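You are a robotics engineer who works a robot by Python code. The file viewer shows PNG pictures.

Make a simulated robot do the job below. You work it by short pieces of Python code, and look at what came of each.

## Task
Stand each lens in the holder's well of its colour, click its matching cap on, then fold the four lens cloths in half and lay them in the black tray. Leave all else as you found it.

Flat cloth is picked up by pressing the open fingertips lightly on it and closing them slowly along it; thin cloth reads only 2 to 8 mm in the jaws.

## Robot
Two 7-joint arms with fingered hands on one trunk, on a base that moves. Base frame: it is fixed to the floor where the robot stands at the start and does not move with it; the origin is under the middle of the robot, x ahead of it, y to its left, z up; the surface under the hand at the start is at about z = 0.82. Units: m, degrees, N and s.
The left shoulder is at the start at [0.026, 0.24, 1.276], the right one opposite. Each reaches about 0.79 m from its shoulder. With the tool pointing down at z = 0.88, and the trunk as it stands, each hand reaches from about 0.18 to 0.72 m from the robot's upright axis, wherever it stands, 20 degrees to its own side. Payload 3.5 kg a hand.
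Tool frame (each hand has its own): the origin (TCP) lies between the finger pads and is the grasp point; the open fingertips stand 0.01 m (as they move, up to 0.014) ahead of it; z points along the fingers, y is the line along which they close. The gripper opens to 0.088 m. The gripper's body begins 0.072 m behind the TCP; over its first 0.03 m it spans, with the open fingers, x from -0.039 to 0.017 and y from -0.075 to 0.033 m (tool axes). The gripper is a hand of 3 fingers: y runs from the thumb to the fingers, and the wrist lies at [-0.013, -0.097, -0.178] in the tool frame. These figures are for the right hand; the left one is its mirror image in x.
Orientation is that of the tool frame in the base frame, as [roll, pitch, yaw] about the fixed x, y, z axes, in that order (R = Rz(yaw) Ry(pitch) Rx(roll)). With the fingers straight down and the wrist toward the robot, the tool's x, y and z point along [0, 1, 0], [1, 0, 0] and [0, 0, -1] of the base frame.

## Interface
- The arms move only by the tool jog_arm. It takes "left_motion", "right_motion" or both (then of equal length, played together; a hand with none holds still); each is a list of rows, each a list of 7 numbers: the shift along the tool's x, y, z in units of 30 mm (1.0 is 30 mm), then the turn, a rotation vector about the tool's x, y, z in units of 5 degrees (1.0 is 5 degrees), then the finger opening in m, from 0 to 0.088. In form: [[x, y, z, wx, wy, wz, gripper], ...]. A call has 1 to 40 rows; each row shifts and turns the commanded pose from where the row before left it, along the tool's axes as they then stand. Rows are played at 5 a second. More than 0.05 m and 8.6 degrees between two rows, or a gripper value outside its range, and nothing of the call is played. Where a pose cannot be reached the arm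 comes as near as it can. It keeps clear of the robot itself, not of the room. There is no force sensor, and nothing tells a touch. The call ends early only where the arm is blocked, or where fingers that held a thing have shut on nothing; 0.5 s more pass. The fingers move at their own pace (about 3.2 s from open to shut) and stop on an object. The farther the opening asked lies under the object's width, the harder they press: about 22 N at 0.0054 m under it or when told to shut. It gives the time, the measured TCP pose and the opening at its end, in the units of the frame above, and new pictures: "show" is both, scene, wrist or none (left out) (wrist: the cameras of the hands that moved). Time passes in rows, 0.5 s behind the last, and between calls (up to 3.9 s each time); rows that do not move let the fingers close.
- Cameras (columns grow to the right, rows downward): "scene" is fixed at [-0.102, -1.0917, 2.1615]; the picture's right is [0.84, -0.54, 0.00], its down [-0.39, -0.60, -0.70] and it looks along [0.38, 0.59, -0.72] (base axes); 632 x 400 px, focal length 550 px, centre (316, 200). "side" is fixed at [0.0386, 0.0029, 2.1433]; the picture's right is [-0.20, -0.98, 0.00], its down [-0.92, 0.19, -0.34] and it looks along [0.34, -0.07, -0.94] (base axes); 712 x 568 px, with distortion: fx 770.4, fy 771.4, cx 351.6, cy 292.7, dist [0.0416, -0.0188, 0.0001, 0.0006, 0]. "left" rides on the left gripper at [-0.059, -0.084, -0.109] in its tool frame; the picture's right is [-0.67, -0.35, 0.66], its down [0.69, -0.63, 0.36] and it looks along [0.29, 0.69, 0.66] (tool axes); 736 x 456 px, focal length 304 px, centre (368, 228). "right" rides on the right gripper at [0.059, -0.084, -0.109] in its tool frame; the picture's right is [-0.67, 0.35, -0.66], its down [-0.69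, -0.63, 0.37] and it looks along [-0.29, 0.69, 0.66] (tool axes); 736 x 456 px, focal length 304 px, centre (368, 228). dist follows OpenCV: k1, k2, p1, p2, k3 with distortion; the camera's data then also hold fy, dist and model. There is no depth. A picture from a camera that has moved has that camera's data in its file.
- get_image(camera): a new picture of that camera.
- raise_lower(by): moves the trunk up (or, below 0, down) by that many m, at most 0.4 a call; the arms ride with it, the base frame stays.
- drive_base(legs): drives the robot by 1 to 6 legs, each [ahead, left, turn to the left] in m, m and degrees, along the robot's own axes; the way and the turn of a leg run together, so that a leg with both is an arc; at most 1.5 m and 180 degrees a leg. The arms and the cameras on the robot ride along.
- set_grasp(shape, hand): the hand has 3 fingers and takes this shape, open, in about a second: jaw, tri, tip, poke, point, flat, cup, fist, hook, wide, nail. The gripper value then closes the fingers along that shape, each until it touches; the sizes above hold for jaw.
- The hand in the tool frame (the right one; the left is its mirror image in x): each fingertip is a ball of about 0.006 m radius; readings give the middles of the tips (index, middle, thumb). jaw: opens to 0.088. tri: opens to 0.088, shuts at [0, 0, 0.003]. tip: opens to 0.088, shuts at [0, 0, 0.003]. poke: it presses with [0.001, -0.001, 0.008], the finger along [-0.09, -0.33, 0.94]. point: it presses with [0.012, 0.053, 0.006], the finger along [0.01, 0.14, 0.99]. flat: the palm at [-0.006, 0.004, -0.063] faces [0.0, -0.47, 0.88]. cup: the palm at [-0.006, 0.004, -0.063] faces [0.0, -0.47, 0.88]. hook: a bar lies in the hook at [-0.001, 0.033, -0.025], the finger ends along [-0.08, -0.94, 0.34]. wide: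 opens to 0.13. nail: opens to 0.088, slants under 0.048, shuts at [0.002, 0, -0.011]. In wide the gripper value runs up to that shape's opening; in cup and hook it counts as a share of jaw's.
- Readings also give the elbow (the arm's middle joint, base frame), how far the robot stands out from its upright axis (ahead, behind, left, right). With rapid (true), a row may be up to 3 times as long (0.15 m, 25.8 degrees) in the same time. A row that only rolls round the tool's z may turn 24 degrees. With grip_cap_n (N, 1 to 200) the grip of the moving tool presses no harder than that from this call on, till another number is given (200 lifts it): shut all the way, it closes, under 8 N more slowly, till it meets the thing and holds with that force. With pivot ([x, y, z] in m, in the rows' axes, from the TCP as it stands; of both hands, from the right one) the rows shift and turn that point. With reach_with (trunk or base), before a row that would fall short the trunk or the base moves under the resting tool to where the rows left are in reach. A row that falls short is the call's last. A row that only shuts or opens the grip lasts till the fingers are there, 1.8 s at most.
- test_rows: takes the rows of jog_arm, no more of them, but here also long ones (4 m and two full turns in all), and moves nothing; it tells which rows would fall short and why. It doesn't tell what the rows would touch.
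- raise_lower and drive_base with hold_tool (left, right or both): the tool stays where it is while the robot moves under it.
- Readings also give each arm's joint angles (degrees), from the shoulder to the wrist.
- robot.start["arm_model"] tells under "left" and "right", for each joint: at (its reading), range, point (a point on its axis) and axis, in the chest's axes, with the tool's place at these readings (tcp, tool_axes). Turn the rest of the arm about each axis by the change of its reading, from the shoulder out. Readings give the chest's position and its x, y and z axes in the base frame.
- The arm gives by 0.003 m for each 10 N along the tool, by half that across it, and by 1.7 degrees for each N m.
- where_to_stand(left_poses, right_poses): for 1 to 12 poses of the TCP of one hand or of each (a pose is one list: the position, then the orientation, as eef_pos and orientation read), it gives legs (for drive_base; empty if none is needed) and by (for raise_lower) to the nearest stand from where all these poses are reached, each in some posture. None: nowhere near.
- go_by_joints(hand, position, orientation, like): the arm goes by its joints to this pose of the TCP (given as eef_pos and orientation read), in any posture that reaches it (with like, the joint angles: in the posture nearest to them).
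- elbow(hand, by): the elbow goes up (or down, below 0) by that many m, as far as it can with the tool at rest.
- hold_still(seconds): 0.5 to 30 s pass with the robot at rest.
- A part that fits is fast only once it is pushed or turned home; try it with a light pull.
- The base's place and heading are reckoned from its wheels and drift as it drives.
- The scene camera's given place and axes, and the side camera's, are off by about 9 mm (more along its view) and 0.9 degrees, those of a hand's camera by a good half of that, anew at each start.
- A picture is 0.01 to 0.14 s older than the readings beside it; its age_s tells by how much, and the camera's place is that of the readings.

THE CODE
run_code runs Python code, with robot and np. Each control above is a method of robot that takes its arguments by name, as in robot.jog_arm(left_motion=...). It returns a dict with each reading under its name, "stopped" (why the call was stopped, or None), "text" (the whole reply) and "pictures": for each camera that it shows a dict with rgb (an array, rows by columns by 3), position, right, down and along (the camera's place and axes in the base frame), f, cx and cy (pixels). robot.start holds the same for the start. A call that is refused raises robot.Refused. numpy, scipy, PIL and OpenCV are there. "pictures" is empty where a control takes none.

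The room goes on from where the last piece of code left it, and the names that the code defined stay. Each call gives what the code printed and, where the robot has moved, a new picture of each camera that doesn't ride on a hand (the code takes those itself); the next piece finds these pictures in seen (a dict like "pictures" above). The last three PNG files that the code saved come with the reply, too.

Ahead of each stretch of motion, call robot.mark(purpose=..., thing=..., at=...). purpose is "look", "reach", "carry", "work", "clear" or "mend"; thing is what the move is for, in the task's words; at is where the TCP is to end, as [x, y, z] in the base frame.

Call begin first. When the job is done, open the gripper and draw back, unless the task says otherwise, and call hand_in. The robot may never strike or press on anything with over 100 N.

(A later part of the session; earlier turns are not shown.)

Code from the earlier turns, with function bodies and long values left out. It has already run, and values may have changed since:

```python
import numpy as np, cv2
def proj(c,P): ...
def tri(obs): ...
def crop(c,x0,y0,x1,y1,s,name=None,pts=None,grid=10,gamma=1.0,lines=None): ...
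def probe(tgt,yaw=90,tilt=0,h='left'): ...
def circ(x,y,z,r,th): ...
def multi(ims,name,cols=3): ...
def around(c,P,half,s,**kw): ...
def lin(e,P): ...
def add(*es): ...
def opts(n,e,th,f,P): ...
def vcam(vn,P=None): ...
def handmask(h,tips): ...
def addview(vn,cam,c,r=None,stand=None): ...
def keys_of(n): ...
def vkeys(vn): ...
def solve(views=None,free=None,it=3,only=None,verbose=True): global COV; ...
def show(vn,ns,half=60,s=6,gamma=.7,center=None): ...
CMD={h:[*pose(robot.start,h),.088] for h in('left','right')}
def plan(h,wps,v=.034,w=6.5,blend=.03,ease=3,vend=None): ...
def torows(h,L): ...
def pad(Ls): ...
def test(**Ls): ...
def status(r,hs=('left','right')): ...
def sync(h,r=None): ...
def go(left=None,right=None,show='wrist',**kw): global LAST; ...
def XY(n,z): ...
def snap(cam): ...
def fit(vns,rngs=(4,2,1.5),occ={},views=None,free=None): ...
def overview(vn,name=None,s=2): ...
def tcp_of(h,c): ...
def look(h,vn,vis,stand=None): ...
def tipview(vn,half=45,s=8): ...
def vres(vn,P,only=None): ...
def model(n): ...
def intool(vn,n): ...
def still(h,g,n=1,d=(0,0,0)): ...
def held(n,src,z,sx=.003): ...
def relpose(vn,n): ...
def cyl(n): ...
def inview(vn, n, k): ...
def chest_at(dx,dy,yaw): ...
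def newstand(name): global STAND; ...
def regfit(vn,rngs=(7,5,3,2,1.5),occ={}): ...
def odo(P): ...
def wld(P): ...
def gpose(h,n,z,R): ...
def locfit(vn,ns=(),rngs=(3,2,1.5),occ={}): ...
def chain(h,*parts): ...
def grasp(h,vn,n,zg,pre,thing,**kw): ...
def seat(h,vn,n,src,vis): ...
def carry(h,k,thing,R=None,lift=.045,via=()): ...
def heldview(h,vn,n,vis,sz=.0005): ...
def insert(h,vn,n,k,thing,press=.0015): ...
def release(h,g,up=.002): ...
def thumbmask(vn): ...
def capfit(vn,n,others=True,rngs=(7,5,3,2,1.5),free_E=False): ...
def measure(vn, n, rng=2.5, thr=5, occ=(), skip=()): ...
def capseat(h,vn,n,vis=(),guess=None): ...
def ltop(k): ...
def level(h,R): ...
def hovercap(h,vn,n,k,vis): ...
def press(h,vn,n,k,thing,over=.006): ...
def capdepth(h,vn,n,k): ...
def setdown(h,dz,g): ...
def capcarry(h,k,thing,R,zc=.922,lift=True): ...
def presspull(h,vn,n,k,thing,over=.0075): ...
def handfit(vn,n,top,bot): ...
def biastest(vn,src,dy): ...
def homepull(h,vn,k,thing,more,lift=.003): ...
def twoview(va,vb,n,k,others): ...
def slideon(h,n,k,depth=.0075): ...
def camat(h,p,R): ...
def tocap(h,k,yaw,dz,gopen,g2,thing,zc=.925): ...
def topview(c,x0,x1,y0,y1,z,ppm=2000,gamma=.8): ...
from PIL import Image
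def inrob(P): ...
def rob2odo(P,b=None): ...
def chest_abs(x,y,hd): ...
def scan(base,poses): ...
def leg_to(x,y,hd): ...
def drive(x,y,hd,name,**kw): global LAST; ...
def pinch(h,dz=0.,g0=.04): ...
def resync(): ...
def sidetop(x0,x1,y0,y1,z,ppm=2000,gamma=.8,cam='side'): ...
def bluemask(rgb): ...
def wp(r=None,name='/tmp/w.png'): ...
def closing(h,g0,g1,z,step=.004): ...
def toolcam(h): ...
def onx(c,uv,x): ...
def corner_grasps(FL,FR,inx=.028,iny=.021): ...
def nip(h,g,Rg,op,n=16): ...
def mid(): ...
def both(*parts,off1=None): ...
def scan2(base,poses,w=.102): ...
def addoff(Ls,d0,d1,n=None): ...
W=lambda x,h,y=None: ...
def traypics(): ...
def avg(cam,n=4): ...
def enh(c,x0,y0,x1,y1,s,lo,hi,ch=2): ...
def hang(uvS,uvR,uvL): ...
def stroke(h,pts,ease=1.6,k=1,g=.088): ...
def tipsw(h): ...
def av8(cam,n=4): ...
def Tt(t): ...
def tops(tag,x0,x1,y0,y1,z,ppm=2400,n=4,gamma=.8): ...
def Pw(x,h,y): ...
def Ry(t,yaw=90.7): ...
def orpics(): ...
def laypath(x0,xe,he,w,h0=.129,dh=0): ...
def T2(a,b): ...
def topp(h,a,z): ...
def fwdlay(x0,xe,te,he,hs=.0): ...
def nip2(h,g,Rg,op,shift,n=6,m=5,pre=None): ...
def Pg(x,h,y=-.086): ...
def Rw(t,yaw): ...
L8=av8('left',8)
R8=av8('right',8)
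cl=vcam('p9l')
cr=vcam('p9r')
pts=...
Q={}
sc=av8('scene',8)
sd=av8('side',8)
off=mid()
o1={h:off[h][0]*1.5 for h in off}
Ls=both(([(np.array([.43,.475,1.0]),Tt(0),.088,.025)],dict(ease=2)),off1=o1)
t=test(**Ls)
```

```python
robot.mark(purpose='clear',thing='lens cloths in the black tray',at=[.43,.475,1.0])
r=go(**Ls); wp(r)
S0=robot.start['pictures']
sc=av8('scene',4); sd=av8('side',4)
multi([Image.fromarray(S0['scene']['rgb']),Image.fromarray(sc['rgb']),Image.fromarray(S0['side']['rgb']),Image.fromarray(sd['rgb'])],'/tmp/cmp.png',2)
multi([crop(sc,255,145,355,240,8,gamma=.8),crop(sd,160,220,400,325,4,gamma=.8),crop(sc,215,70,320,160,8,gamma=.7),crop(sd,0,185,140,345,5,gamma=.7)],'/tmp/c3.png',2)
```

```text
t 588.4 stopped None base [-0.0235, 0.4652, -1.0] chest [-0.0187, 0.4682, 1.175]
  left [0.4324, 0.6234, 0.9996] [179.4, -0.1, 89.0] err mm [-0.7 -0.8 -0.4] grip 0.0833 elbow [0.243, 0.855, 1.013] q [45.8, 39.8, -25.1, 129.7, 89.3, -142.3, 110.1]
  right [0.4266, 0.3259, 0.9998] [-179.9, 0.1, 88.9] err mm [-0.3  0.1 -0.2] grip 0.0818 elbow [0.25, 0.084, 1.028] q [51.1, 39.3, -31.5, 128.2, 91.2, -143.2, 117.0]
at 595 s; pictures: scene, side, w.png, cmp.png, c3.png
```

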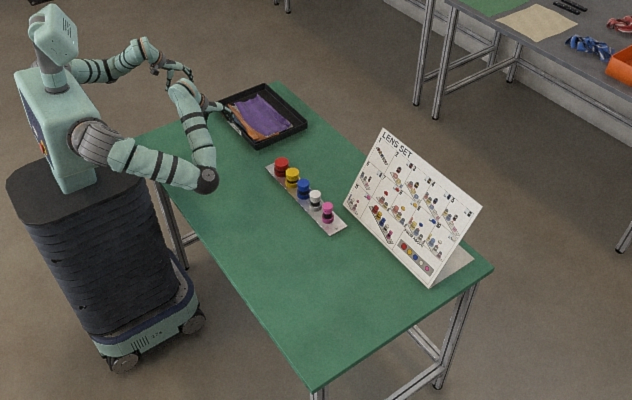

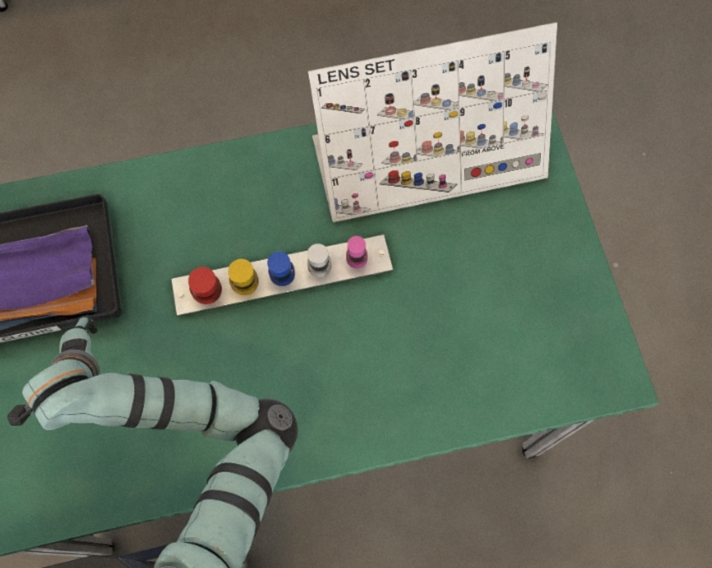

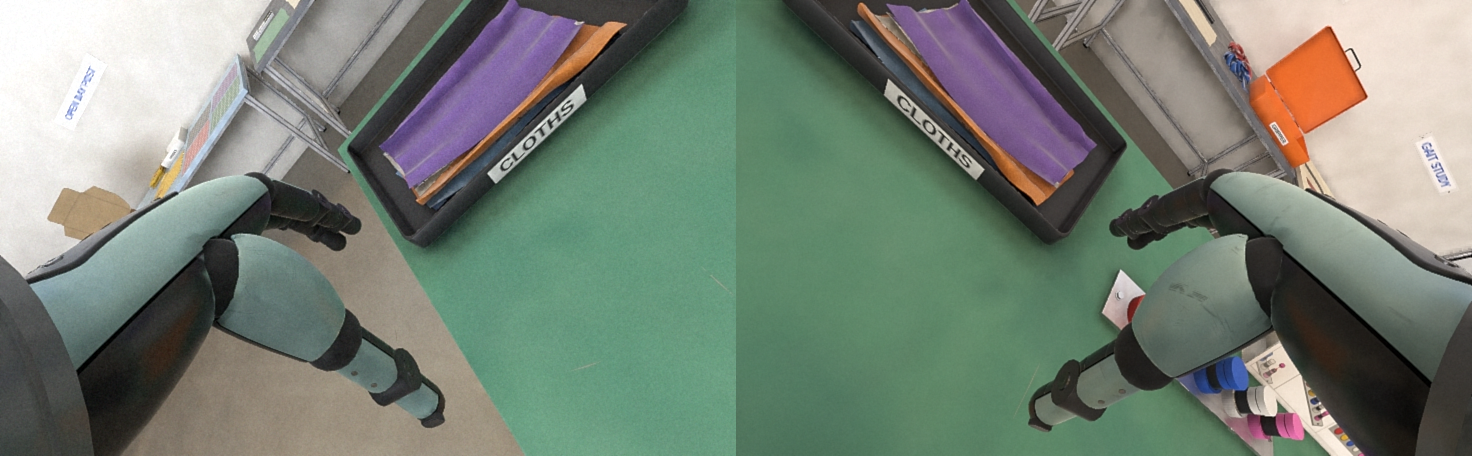

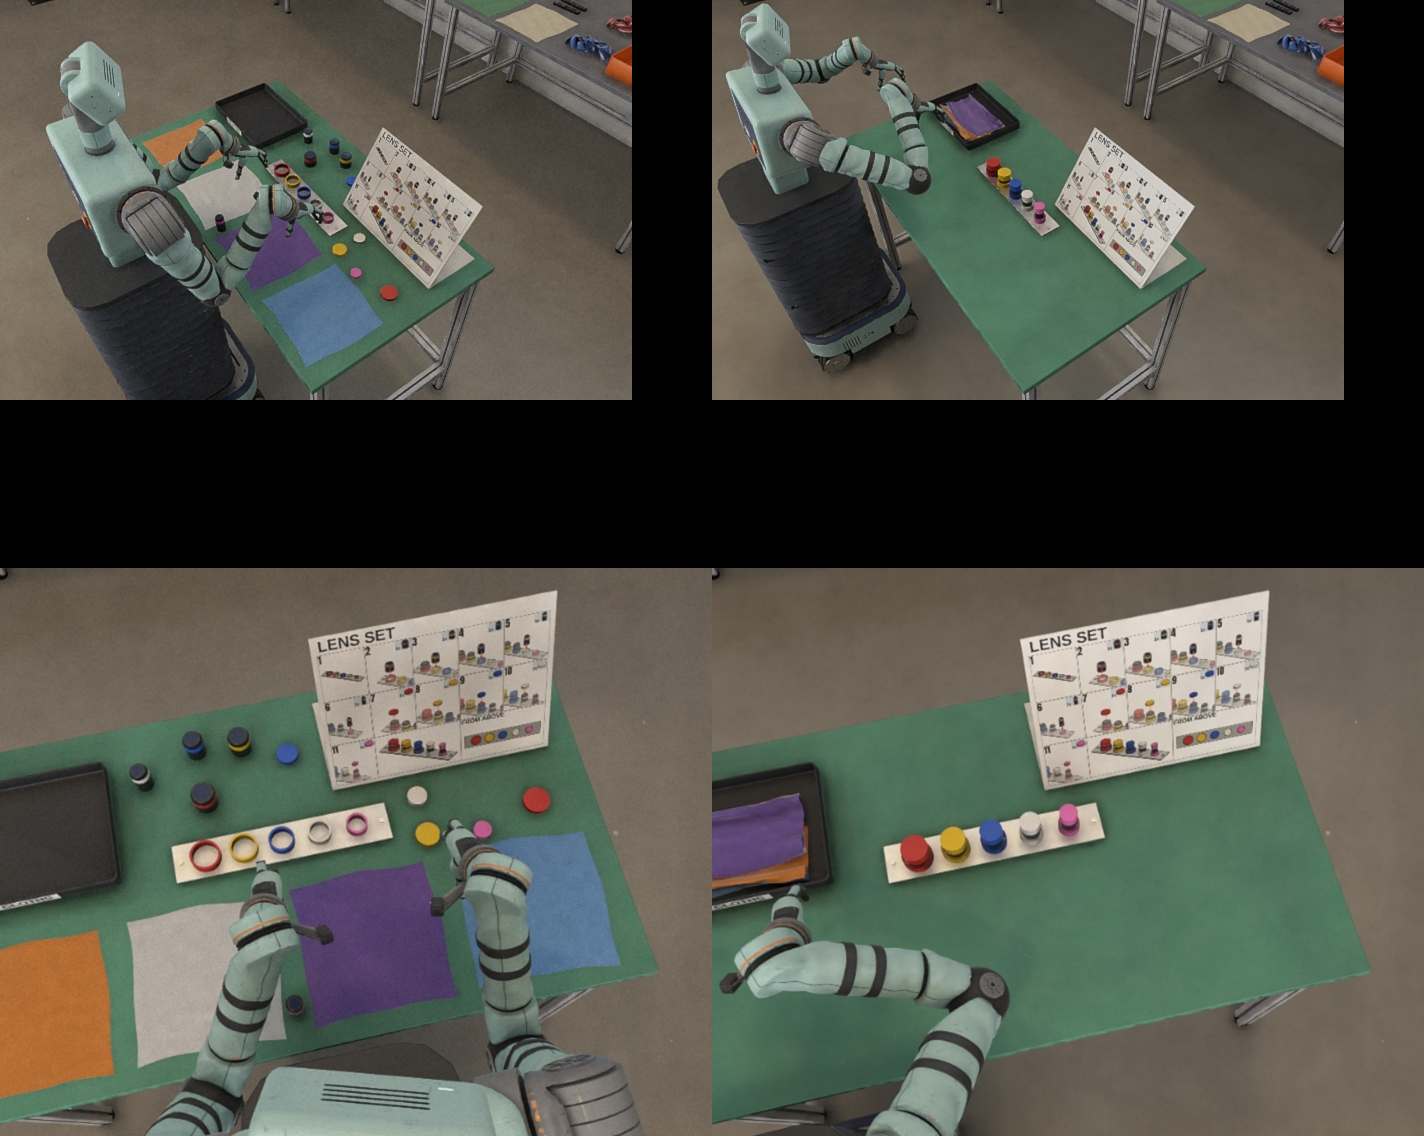

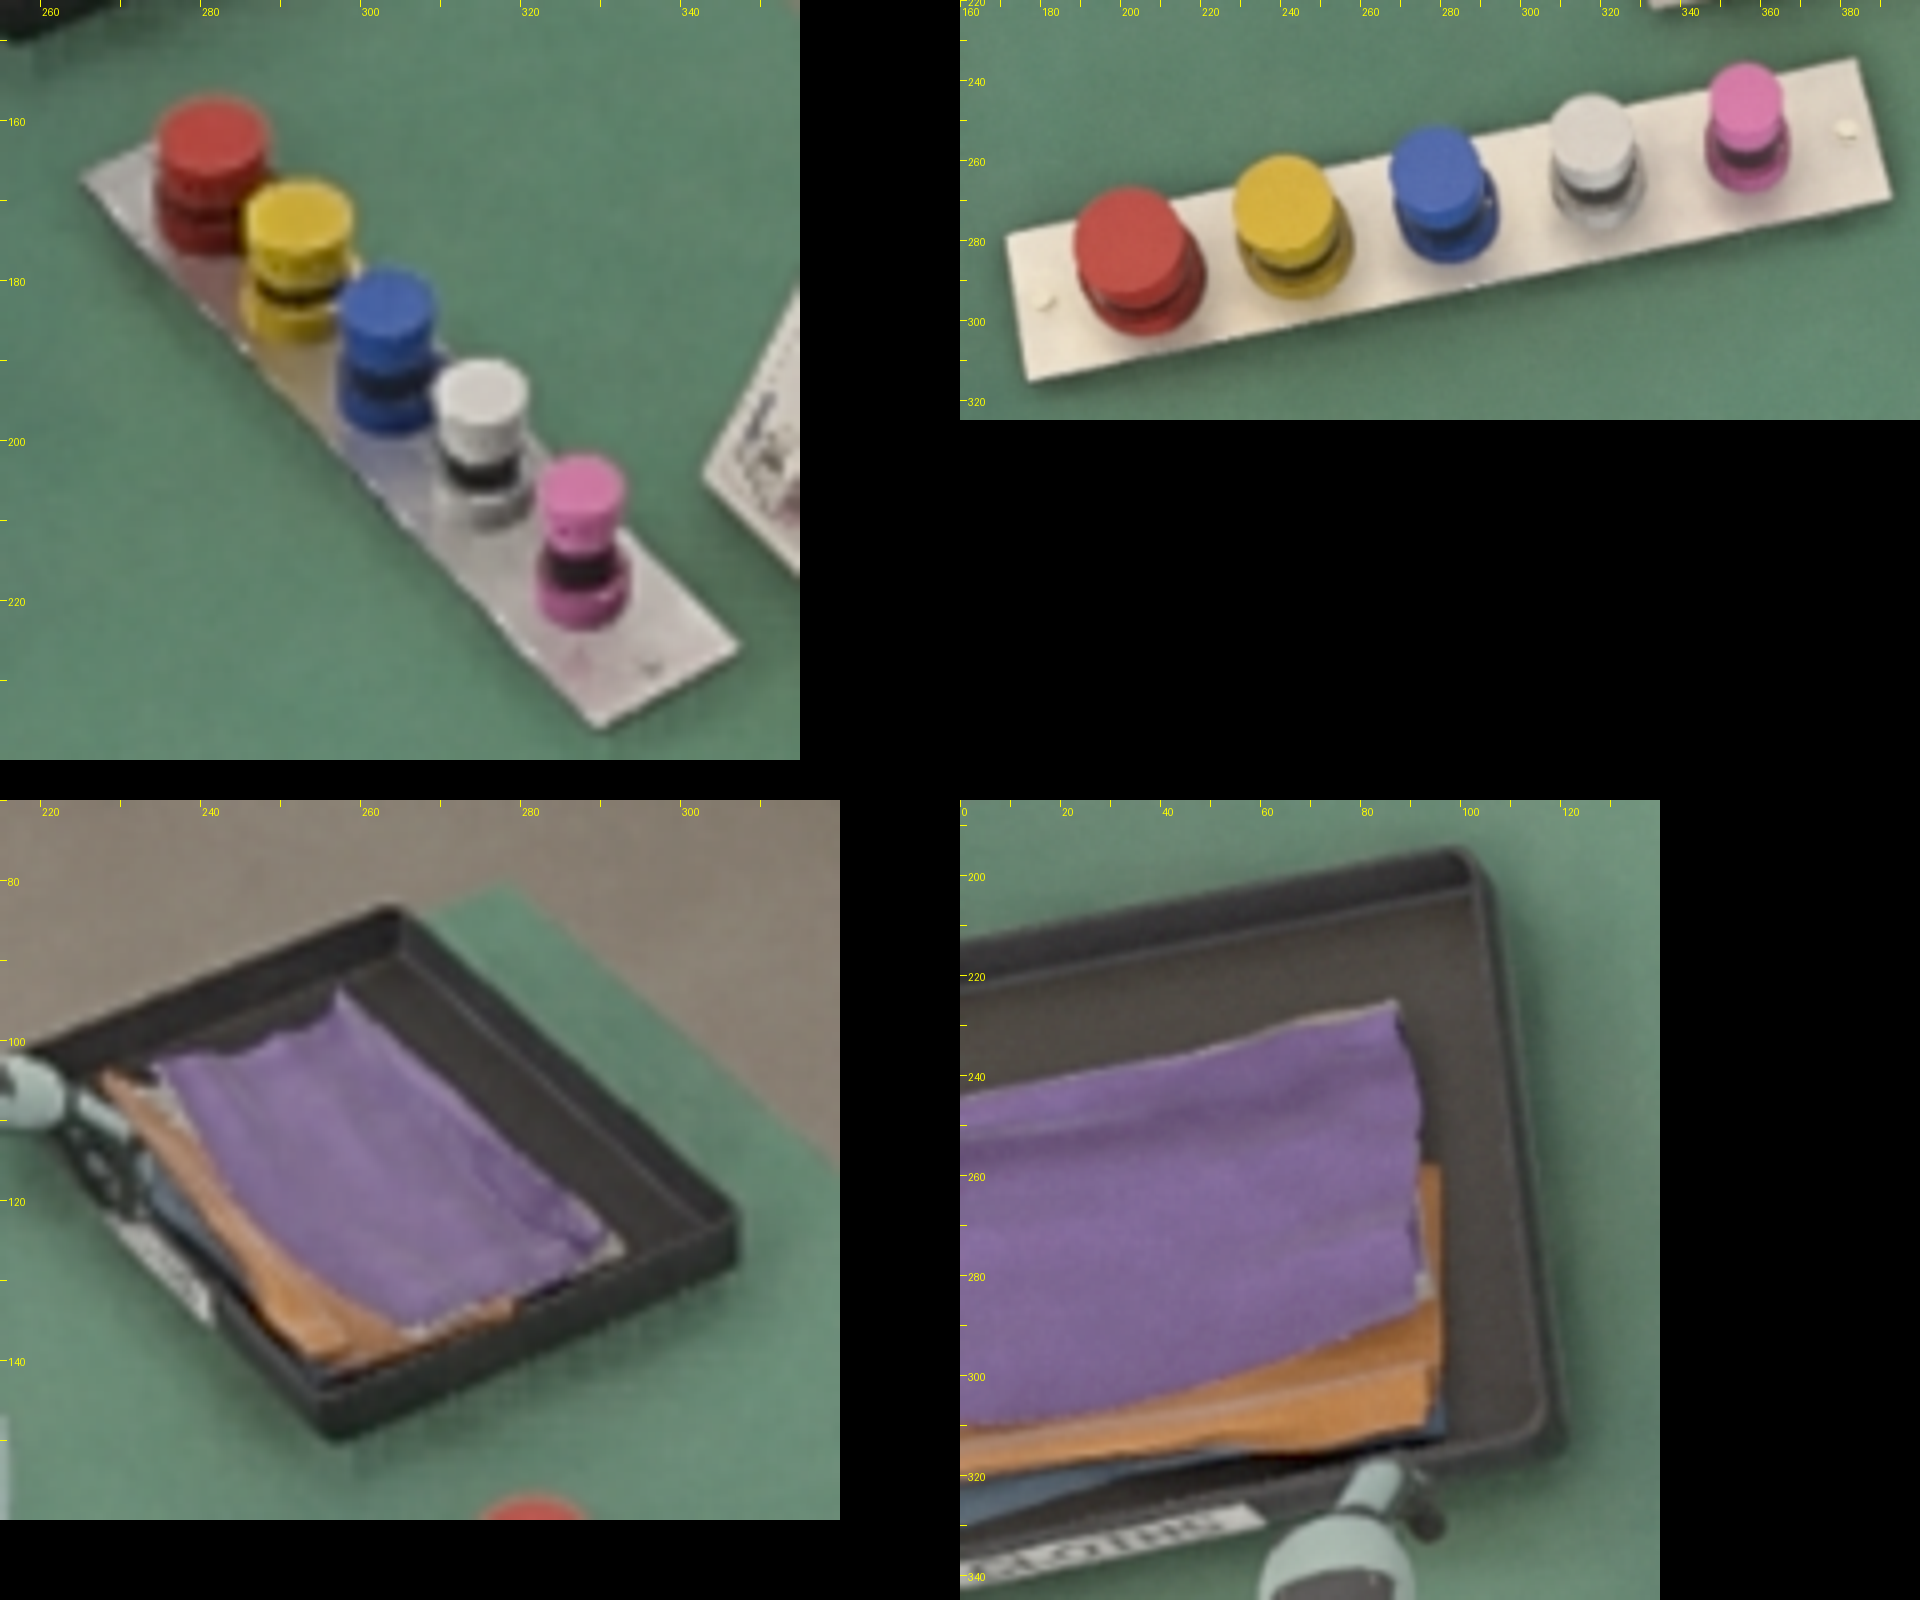

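Request:
hand_in()

```text
Handed in.
```

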